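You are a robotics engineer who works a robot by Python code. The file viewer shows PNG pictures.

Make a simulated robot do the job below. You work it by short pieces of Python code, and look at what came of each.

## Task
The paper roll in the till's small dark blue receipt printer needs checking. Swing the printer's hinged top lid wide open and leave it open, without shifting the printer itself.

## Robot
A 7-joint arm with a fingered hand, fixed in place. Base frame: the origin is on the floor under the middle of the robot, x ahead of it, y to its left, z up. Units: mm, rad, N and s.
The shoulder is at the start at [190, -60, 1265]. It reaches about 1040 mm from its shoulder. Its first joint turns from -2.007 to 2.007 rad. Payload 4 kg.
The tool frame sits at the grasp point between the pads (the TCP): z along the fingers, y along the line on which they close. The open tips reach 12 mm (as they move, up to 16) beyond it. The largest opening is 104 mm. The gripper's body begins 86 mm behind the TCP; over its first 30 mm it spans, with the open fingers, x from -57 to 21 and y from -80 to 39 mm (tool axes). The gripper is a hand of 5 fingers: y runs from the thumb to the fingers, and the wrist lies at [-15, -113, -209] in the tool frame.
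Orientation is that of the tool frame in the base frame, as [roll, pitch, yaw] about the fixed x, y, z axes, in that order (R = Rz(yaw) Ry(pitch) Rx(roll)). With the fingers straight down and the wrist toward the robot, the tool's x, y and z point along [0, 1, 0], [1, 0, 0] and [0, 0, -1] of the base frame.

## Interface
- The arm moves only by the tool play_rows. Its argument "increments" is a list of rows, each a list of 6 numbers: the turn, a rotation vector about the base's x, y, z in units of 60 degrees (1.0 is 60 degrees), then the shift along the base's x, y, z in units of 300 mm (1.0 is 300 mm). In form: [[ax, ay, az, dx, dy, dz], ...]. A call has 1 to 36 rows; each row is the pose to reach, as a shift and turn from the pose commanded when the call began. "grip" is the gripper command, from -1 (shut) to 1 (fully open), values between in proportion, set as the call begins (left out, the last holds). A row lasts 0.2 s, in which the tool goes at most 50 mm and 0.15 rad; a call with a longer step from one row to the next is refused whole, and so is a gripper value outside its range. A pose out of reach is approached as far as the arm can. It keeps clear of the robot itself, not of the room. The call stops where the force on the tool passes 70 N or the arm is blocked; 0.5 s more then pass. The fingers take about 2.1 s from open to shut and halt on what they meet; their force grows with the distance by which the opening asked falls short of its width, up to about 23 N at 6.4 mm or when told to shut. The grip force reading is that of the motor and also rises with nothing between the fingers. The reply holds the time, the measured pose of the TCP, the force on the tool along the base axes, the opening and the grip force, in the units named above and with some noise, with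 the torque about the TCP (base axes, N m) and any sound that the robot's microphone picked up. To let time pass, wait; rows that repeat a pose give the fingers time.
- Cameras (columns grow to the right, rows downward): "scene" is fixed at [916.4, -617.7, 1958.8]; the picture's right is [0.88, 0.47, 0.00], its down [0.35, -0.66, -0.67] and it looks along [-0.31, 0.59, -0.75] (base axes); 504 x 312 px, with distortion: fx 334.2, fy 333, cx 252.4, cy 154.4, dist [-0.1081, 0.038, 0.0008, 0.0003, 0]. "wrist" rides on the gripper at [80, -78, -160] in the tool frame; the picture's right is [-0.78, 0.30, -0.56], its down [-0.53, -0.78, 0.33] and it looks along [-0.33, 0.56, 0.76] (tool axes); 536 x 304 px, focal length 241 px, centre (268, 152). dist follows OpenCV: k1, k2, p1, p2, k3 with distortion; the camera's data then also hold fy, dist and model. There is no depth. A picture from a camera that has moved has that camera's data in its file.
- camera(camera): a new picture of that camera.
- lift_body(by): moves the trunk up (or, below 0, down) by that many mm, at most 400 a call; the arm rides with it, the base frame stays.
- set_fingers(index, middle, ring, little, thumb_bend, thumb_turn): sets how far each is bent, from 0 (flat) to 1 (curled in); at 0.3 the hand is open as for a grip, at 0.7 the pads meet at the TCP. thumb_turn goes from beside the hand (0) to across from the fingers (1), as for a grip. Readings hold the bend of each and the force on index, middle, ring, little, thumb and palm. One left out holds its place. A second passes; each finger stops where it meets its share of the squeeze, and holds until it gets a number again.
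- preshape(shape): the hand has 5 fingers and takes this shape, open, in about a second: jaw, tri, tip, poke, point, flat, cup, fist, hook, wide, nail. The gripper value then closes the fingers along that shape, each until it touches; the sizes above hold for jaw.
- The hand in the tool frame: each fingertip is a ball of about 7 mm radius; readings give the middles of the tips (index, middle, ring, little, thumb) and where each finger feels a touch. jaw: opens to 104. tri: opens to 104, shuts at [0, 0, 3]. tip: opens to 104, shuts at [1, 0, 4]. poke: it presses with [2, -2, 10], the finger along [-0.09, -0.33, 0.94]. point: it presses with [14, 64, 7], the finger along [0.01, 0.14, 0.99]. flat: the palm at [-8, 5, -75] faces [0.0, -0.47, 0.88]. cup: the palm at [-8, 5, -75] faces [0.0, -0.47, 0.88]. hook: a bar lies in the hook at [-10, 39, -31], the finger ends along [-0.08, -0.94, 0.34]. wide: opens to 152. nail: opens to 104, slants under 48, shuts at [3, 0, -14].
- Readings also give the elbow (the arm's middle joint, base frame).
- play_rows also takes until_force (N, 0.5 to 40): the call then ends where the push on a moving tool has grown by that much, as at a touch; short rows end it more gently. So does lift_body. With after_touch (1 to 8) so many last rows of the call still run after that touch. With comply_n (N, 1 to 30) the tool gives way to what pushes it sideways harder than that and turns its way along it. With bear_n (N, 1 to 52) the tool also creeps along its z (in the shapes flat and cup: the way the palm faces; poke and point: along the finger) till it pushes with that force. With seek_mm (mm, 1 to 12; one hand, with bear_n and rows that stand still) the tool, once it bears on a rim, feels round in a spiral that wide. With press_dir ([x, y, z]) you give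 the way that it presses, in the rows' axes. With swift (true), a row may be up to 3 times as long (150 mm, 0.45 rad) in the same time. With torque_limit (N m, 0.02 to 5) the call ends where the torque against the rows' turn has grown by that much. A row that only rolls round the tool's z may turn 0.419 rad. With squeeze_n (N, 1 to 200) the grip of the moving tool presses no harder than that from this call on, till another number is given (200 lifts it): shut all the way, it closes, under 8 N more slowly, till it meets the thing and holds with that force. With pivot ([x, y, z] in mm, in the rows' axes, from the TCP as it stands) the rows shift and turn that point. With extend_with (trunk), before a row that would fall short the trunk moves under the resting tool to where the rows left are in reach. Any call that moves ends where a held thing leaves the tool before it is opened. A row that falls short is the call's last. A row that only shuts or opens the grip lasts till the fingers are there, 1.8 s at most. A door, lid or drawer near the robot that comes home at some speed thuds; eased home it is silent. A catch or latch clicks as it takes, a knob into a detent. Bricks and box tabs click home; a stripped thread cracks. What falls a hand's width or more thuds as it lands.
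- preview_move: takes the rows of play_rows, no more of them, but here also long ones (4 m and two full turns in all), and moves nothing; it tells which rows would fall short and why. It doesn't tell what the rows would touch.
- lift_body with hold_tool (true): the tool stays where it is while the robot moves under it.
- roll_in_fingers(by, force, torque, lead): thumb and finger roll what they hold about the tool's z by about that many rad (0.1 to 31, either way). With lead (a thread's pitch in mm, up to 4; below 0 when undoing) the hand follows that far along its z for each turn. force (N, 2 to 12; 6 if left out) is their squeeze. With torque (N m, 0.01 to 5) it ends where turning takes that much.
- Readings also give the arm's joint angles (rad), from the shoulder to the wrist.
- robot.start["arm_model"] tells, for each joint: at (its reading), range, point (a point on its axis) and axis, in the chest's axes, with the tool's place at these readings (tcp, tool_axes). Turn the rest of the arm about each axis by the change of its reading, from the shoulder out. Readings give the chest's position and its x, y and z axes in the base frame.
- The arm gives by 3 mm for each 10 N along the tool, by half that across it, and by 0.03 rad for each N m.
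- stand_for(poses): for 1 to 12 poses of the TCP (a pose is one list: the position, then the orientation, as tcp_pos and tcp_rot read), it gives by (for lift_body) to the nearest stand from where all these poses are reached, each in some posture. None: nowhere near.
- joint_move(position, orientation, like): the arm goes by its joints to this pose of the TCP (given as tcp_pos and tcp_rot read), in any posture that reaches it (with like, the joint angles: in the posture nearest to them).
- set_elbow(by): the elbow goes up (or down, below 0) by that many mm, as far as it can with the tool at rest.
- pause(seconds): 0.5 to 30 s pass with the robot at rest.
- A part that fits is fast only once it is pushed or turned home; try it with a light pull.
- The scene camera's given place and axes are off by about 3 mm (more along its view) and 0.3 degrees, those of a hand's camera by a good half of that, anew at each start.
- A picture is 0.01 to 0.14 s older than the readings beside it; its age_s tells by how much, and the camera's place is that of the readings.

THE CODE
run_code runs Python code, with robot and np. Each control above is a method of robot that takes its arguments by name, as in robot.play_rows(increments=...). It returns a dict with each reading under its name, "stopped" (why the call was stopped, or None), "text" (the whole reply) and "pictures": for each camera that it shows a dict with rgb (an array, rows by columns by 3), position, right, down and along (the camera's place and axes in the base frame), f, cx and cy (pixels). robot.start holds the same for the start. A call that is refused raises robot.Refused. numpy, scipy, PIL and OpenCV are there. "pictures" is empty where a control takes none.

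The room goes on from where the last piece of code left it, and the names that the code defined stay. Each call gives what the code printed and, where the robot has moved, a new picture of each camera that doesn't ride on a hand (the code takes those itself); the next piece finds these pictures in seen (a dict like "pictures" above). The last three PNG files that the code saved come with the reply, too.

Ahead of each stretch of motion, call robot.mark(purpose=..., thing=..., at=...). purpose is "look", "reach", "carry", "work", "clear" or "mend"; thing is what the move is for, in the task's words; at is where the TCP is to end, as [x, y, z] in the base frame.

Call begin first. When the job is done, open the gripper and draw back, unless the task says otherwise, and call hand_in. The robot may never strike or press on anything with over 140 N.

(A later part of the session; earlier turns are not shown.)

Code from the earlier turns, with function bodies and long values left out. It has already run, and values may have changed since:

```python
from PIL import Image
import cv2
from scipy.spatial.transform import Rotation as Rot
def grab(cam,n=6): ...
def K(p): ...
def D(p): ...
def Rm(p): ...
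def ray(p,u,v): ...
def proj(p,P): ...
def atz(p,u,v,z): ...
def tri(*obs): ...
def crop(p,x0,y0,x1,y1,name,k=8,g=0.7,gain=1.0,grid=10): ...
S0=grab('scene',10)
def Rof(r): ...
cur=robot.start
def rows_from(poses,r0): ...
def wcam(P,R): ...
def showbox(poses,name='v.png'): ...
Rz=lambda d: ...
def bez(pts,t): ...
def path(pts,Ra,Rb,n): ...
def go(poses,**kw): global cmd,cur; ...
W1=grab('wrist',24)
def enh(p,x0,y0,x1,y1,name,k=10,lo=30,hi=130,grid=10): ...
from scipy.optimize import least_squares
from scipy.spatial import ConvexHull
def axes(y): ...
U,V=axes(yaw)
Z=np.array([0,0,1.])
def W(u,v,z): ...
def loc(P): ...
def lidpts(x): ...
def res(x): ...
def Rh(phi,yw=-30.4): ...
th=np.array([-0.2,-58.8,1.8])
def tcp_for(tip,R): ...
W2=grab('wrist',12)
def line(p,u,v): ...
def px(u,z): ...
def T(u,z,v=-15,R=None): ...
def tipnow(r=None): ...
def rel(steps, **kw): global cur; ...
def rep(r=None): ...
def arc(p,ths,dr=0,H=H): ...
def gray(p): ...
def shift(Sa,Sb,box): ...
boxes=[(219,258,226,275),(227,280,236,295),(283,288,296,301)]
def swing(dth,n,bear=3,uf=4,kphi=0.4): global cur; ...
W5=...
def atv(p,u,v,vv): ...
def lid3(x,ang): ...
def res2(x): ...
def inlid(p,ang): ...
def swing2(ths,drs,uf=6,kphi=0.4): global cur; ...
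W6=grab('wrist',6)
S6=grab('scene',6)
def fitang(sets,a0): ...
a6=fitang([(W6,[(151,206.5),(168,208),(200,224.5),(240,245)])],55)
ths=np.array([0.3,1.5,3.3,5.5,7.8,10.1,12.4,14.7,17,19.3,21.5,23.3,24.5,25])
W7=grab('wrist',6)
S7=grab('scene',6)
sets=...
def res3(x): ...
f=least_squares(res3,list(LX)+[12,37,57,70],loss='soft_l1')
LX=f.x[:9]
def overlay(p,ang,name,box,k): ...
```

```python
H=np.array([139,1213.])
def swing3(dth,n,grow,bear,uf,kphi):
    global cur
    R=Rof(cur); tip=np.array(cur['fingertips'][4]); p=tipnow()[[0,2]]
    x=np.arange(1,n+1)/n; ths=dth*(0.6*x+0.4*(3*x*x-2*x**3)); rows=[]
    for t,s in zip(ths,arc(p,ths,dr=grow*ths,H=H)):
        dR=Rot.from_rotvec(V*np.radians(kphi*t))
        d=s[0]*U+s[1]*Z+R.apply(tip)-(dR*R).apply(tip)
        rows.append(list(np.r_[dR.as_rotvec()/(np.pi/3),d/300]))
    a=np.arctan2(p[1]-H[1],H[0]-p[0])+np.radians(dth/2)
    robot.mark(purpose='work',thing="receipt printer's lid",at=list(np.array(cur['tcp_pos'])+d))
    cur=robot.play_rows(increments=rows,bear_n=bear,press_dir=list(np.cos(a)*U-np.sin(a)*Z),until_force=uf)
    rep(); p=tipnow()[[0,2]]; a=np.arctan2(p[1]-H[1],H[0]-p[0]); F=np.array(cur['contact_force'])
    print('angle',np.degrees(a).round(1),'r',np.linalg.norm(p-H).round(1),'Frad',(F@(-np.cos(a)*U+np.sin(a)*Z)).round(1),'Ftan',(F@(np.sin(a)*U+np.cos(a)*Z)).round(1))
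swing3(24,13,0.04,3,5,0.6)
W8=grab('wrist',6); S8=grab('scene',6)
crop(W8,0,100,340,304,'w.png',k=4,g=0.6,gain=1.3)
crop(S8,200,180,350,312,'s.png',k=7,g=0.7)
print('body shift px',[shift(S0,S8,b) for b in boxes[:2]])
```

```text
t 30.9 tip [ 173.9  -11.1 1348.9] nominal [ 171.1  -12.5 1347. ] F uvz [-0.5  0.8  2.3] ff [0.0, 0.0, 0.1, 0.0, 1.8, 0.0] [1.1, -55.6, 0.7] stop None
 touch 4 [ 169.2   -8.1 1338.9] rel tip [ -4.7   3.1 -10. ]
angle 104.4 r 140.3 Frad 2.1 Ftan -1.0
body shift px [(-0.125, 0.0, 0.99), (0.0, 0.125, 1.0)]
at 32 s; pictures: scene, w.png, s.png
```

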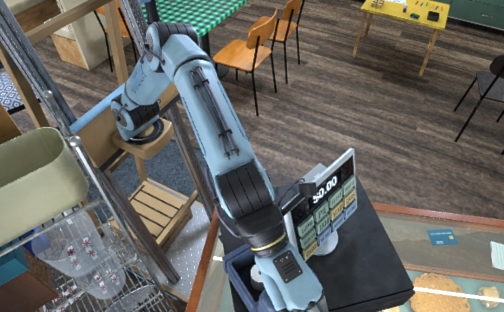

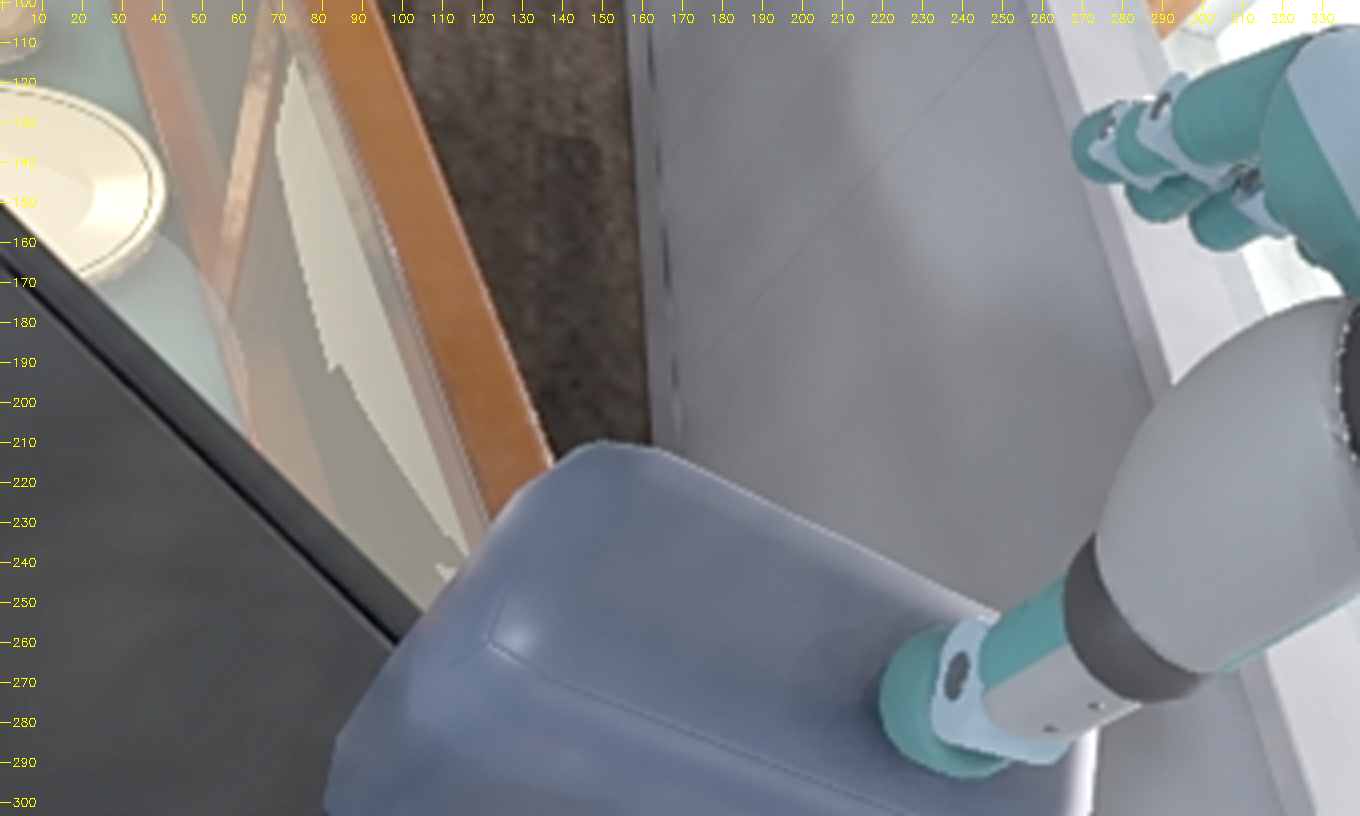

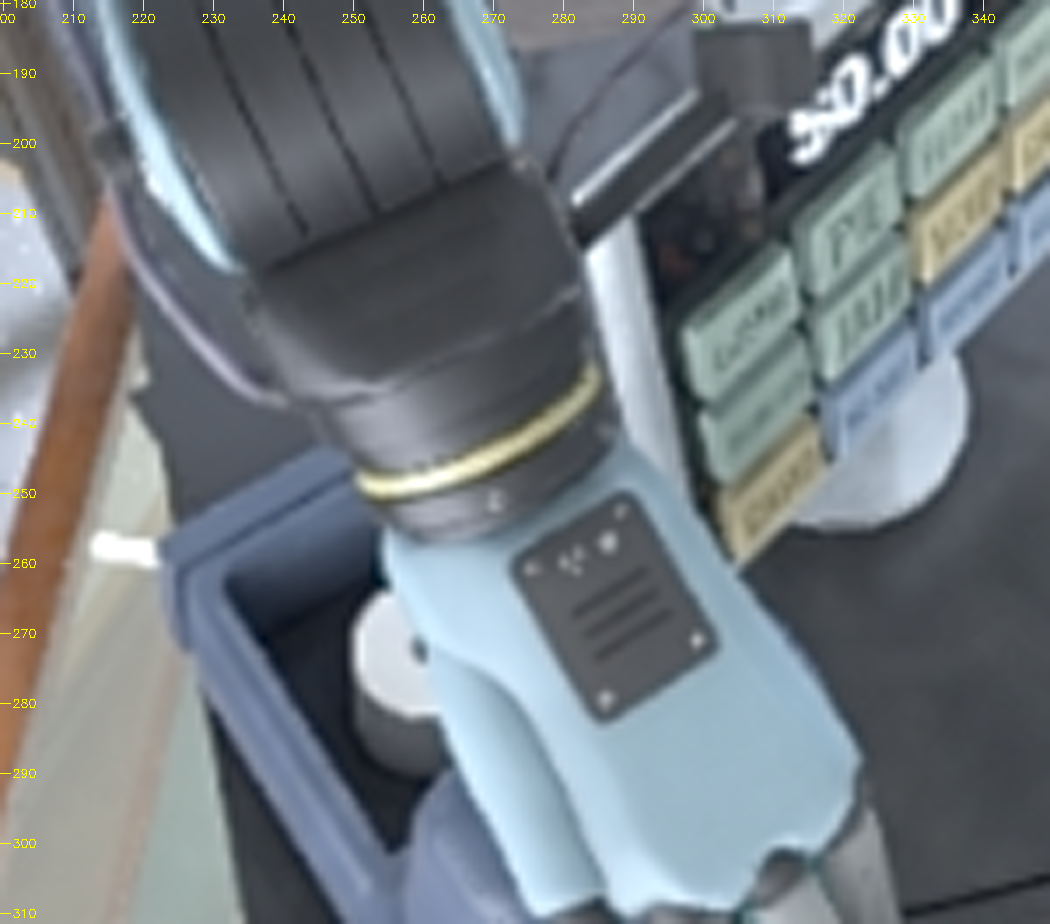

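```python
a8=fitang([(W8,[(150,209.5),(165,212),(200,228.5),(240,248),(128,224),(105,255),(84,284)])],92)
print('thumb in lid',inlid(tipnow()[[0,2]],a8))
overlay(W8,a8,'w.png',(40,170,320,304),5)
print(cur['text'])
```

```text
lid angle [95.3] [ 0.6 -0.8 -0.1  0.3  0.7  0.2  0.9]
thumb in lid [   4.8 1229.9]
time: 30.9
tcp_pos: [911.7, -420.5, 1363.4]
tcp_rot: [2.89, -0.001, 1.045]
contact_force: [0.0, 0.9, 2.3]
torque: [0.06, 0.12, -0.05]
grip_width: 93.2
grip_force: 0.1
shape: jaw
bend: [0.3, 0.3, 0.3, 0.3, 0.38, 0.97]
finger forces: [0.0, 0.0, 0.1, 0.0, 1.8, 0.0]
fingertips: [[5.6, 58.0, 3.0], [-10.9, 58.4, 4.0], [-27.2, 58.5, 0.5], [-43.1, 57.3, -19.1], [1.1, -55.6, 0.7]]
touch: [-, -, -, -, [4.2, -62.6, 9.2]]
joint angles: [0.171, 0.63, -0.513, 1.246, 0.562, 0.459, -0.325]
elbow: [459.2, -126.7, 1588.6]
joints allow a turn about the tool's z of: [1.396, -1.222]
trunk travel left (down, up): [-800.0, 110.0]
chest position: [191.6, -1.8, 1264.2]
chest axes: [[1.0, 0.0, -0.0016], [0.0, 1.0, 0.0015], [0.0016, -0.0015, 1.0]]
at 32 s; pictures: w.png
```

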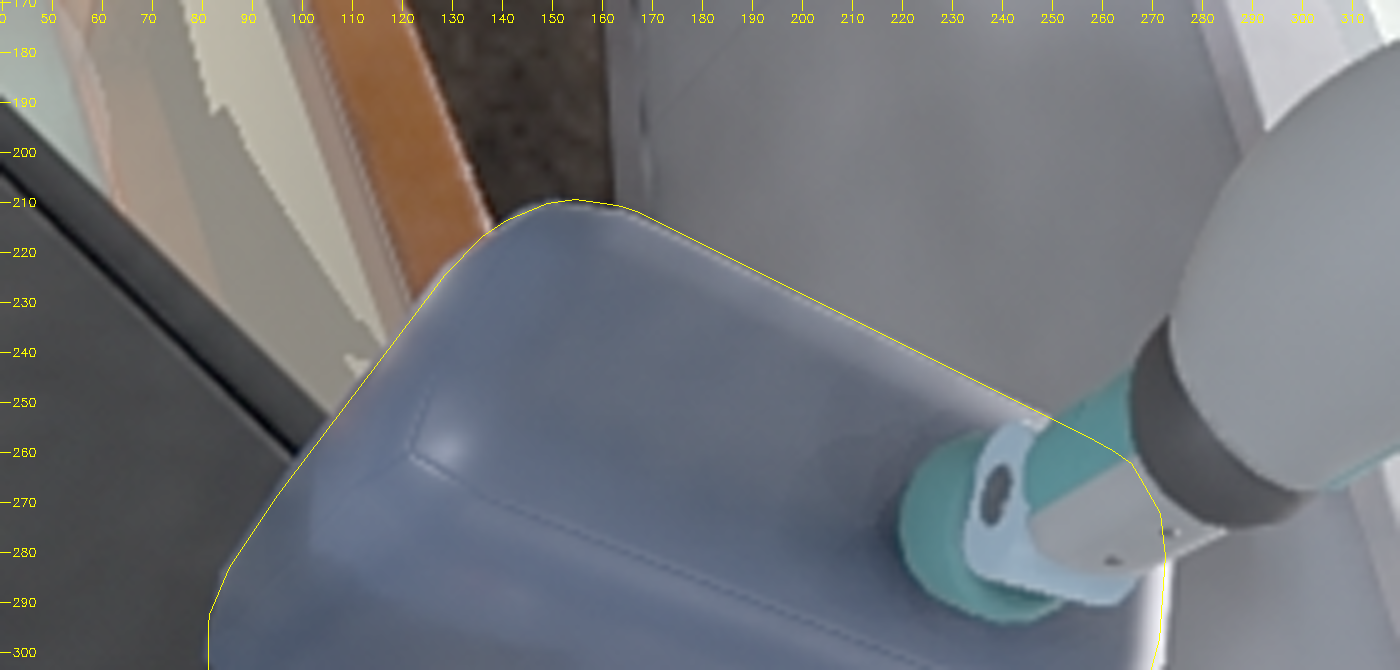

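```python
H=np.array([139,1215.])
swing3(15,12,0.0,2.5,2.8,0.7)
W9=grab('wrist',6); S9=grab('scene',6)
crop(W9,40,170,320,304,'w.png',k=5,g=0.6,gain=1.2)
crop(S9,200,180,350,312,'s.png',k=7,g=0.7)
print('body shift px',[shift(S0,S9,b) for b in boxes[:2]])
```

```text
t 32.8 tip [ 179.3  -11.3 1345.7] nominal [ 175.5  -11.5 1344.8] F uvz [-0.3 -0.7  1.2] ff [0.0, 0.0, 0.0, 0.0, 0.5, 0.0] [0.0, -54.9, 1.8] stop stopped in row 4: the force on the tool changed by as much as was asked; the commanded pose now lies on the row's line, as far along as the tool got
 touch 4 [ 174.1   -7.2 1337.7] rel tip [-5.2  4.1 -8. ]
angle 107.1 r 136.8 Frad 1.1 Ftan -0.6
body shift px [(0.0, 0.0, 0.99), (0.0, 0.125, 1.0)]
at 33 s; pictures: scene, w.png, s.png
```

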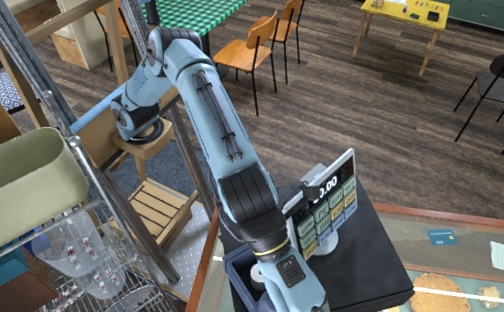

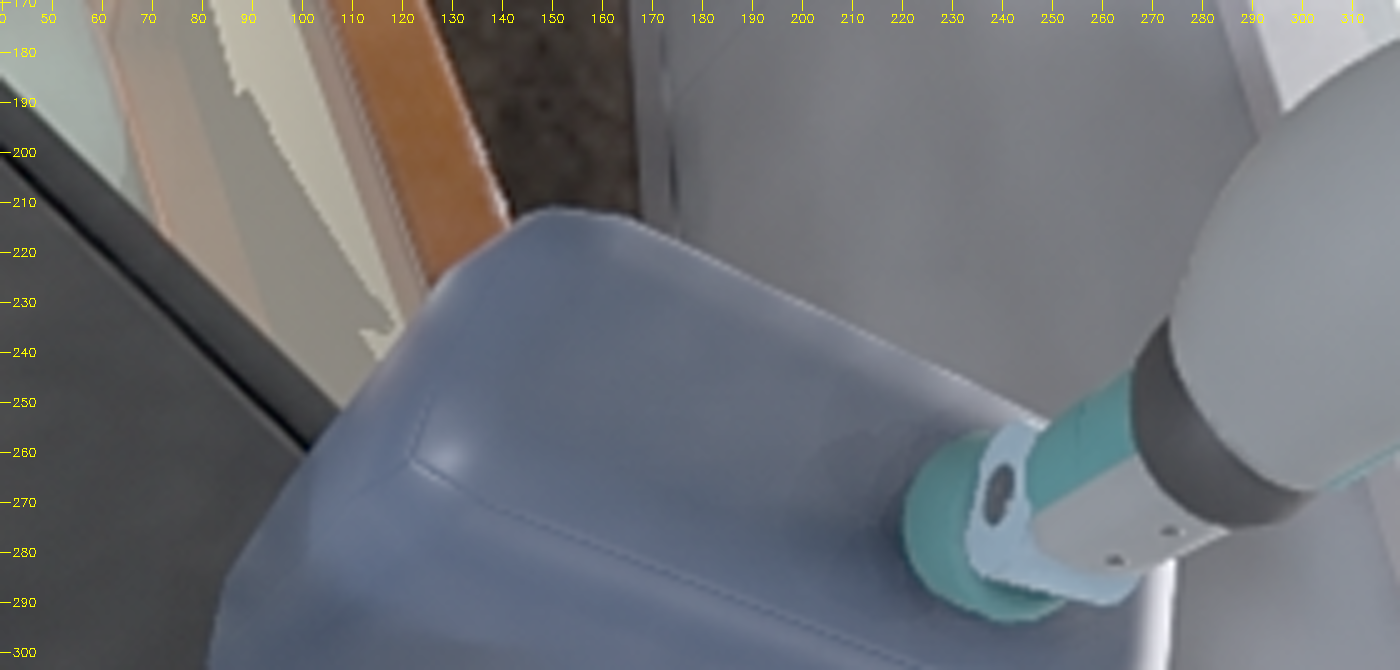

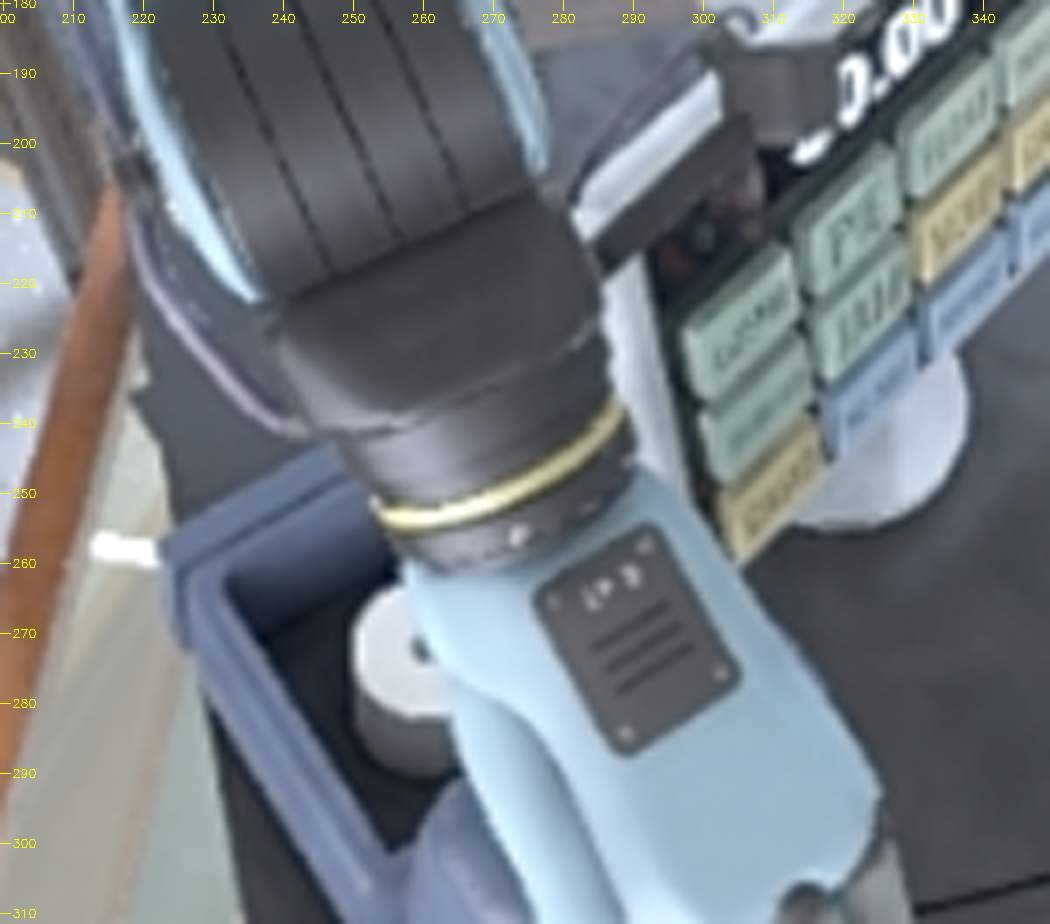

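```python
a9=fitang([(W9,[(150.5,211),(165,213),(200,230),(240,249.5),(128,225),(105,256),(84,286)])],96); print(inlid(tipnow()[[0,2]],a9))
swing3(12,11,0.03,2.5,4.5,0.7)
W10=grab('wrist',6); S10=grab('scene',6)
crop(W10,40,170,320,304,'w.png',k=5,g=0.6,gain=1.2)
crop(S10,200,180,350,312,'s.png',k=7,g=0.7)
print('body shift px',[shift(S0,S10,b) for b in boxes[:2]])
```

```text
lid angle [97.6] [ 0.1 -0.1 -0.1  0.1  0.2  0.1  0.3]
[   6.6 1230.3]
t 35.0 tip [ 185.6  -10.8 1343.9] nominal [ 182.4  -12.4 1343.7] F uvz [ 0.6 -0.8 -0.3] ff [0.0, 0.1, 0.1, 0.1, 0.0, 0.0] [1.4, -55.6, 2.2] stop stopped in row 6: the force on the tool changed by as much as was asked; the commanded pose now lies on the row's line, as far along as the tool got
angle 109.9 r 137.1 Frad -0.1 Ftan 0.7
body shift px [(0.0, 0.0, 0.99), (0.0, 0.125, 1.0)]
at 36 s; pictures: scene, w.png, s.png
```

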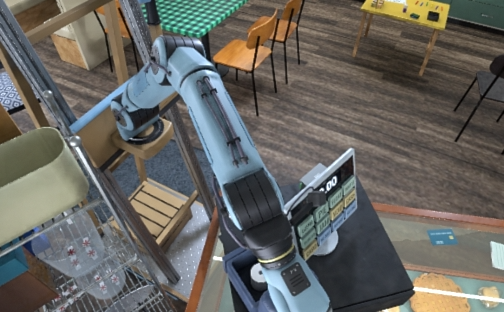

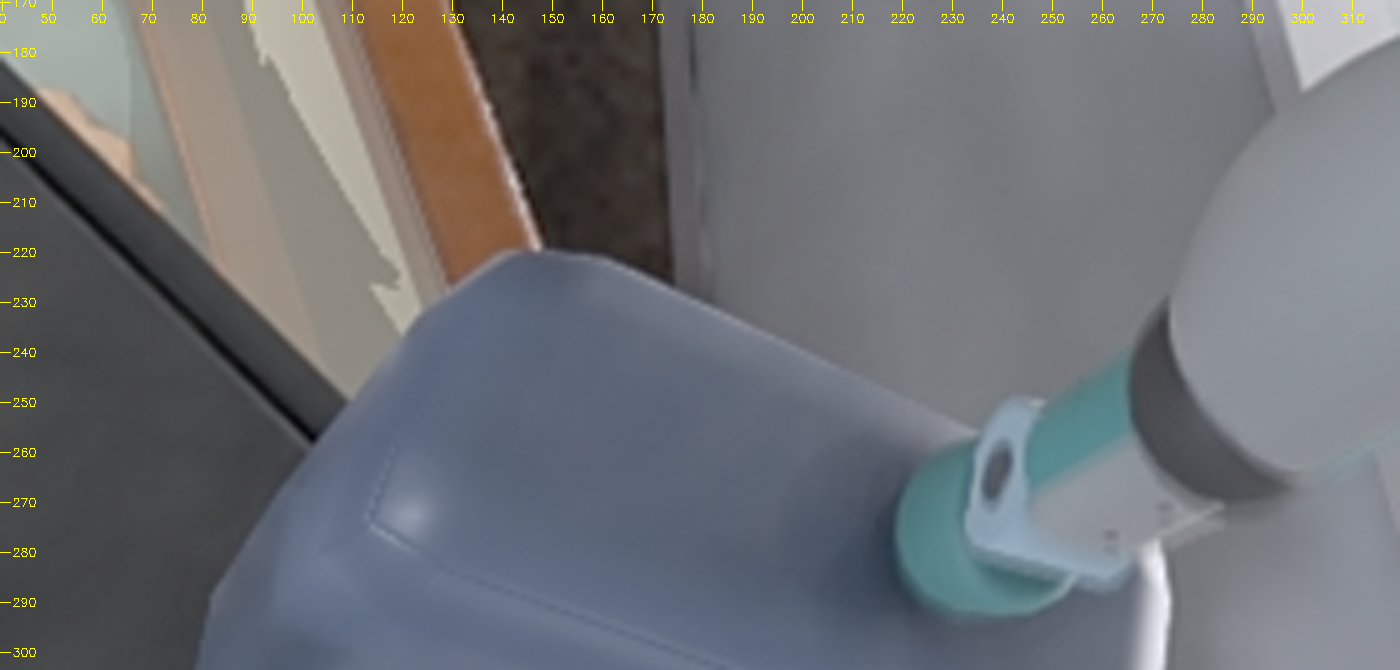

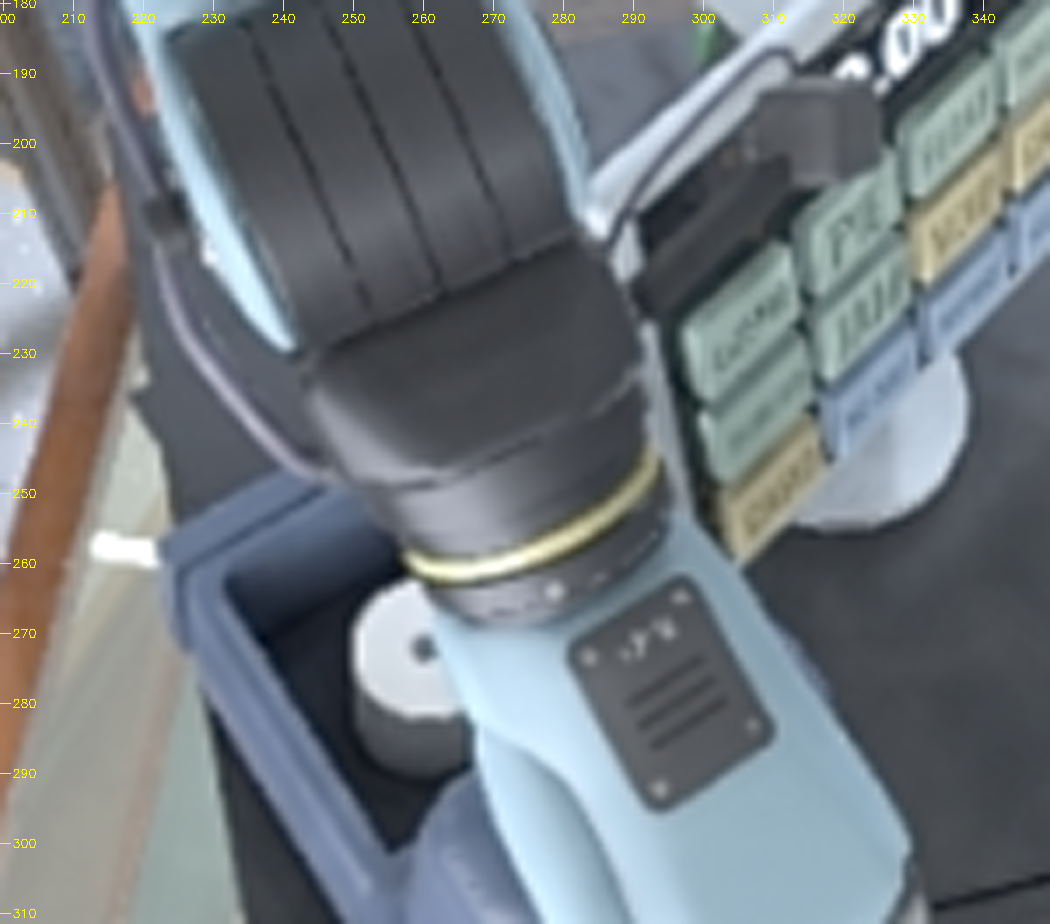

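```python
W10=grab('wrist',6); S10=grab('scene',8)
a10=fitang([(W10,[(145,219.2),(160,221.3),(200,239.5),(230,254.3),(122,234),(100,261),(82,289)])],97); print(inlid(tipnow()[[0,2]],a10))
print('lid corner shift, scene S9->S10',shift(S9,S10,(254,292,268,308)),'S8->S9',shift(S8,S9,(254,292,266,308)))
overlay(W10,a10,'w.png',(40,170,320,304),5)
Rn=Rof(cur); Pn=np.array(cur['tcp_pos'])
Rc=Rh(10); Pc=W(20,-45,1470)
print(robot.preview_move(increments=rows_from([(Pn+[0,0,50],Rn),(Pc,Rc)],(Pn,Rn)))['text'])
showbox([(Pc,Rc),(W(60,-60,1450),Rc),(W(40,-80,1450),Rh(0)),(W(0,-40,1450),Rh(0))])
```

```text
lid angle [97.] [ 1.2 -0.5 -0.1 -0.5  1.8  2.5  1.1]
[   7.8 1238.1]
lid corner shift, scene S9->S10 (0.0, 0.0, 1.0) S8->S9 (1.0, 0.875, 0.97)
every row is in reach
fingertips at the last pose, as now bent (base frame): [[769.0, -368.0, 1478.0], [761.0, -384.0, 1477.0], [752.0, -398.0, 1481.0], [740.0, -408.0, 1500.0], [665.0, -315.0, 1459.0]]
at 36 s; pictures: scene, w.png, v.png
```

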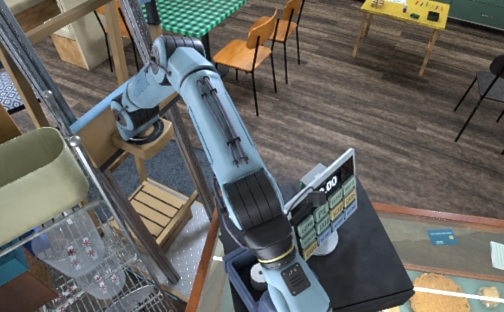

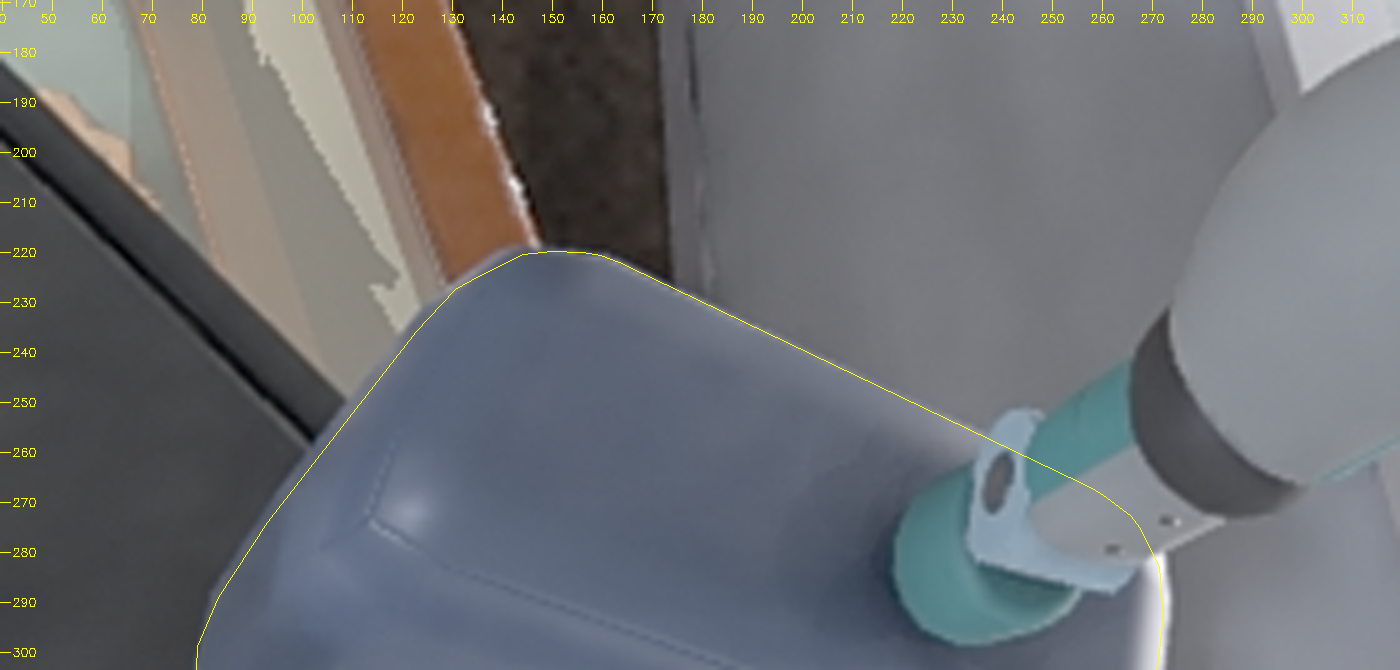

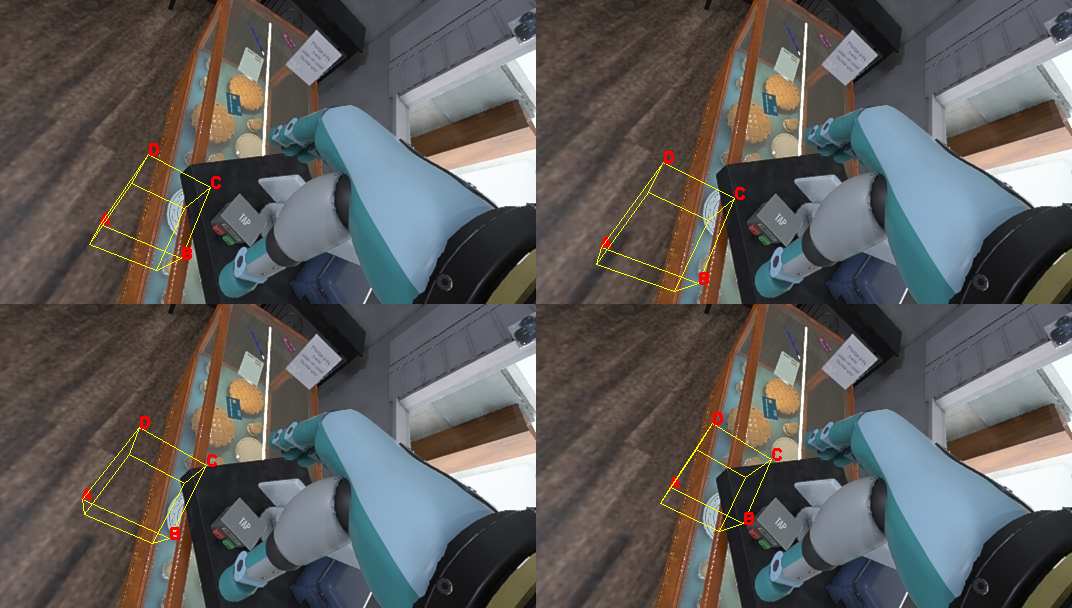

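```python
cmd=(Pn,Rn); Pc=W(0,-15,1480)
ps=path([Pn,Pn+np.array([0,0,110]),Pc+U*130,Pc],Rn,Rc,11)
print([loc(p+R.apply(th)) for p,R in ps[:5]])
robot.mark(purpose='clear',thing="receipt printer's lid",at=list(Pc))
go(ps,grip=1)
W11=grab('wrist',6); S11=grab('scene',8)
crop(W11,0,80,320,304,'w.png',k=4,g=0.7,gain=1.2)
crop(S11,200,140,380,312,'s.png',k=6,g=0.7)
print('body shift px',[shift(S0,S11,b) for b in boxes[:2]],'lid',shift(S10,S11,(254,294,266,308)),'screen',shift(S0,S11,(300,180,355,235)))
```

```text
[array([ 181.4,  -12.4, 1361.2]), array([ 176.3,  -12.5, 1384.2]), array([ 163.2,  -12.8, 1409.4]), array([ 140.4,  -13.3, 1431.6]), array([ 110.4,  -13.8, 1447.4])]
time: 38.8
tcp_pos: [712.4, -307.9, 1481.7]
tcp_rot: [2.959, 0.0, 1.042]
contact_force: [-0.2, -0.6, -0.4]
torque: [-0.01, 0.01, 0.01]
grip_width: 97.3
grip_force: 0.0
shape: jaw
bend: [0.3, 0.3, 0.3, 0.3, 0.35, 0.97]
finger forces: [0.1, 0.0, 0.0, 0.0, 0.1, 0.0]
fingertips: [[5.6, 58.0, 3.0], [-10.9, 58.4, 4.0], [-27.2, 58.5, 0.5], [-43.1, 57.3, -19.1], [0.2, -58.8, 0.5]]
joint angles: [-0.271, 0.028, -0.731, 1.709, -0.066, 0.586, 0.113]
elbow: [237.7, -75.4, 1687.6]
joints allow a turn about the tool's z of: [2.269, -2.269]
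trunk travel left (down, up): [-800.0, 110.0]
chest position: [191.3, -1.6, 1264.2]
chest axes: [[1.0, 0.0, -0.0013], [0.0, 1.0, 0.0014], [0.0013, -0.0014, 1.0]]
body shift px [(0.0, 0.0, 0.99), (0.0, 0.125, 1.0)] lid (0.0, 0.0, 1.0) screen (0.0, 0.0, 0.98)
at 40 s; pictures: scene, w.png, s.png
```

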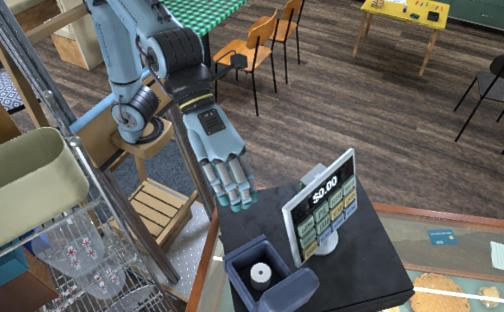

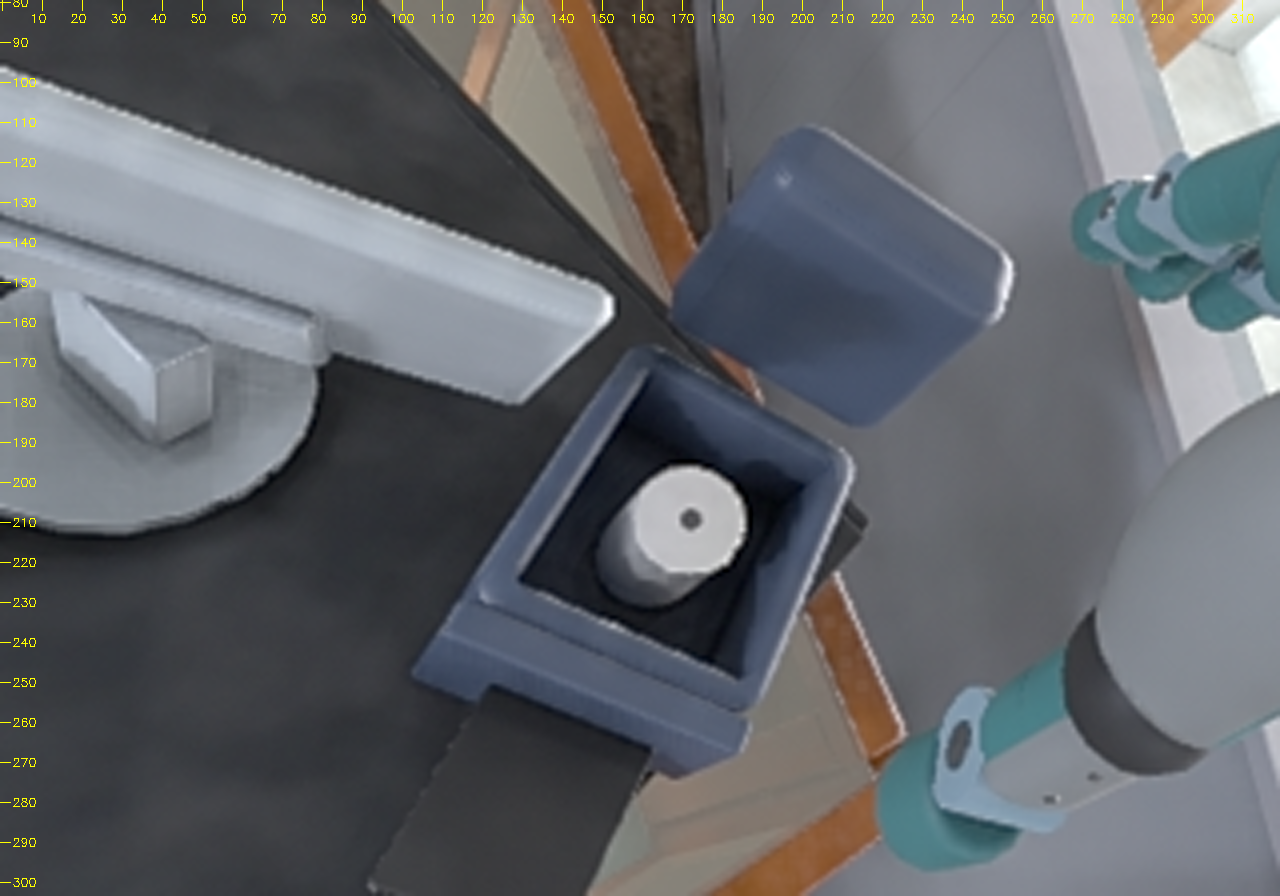

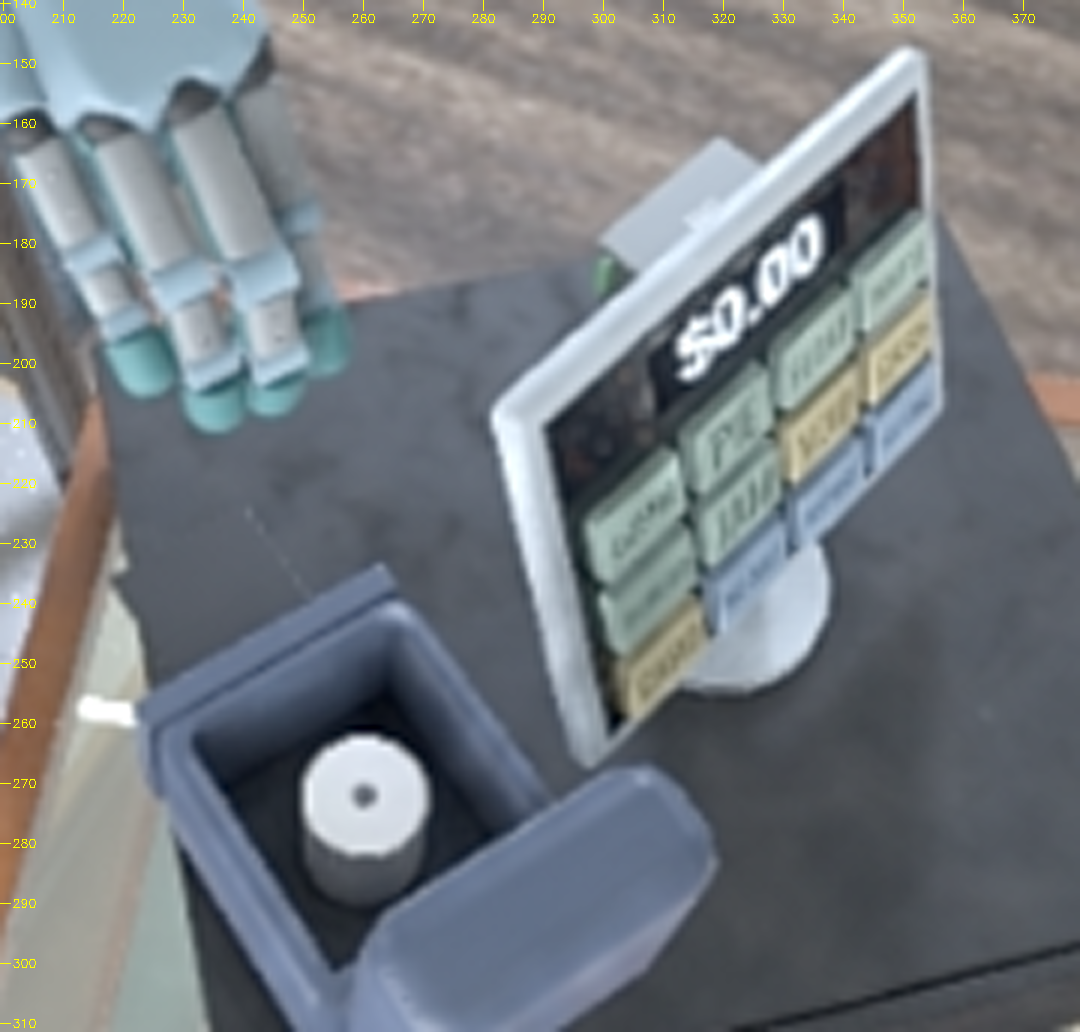

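Request:
hand_in()

```text
Handed in.
```

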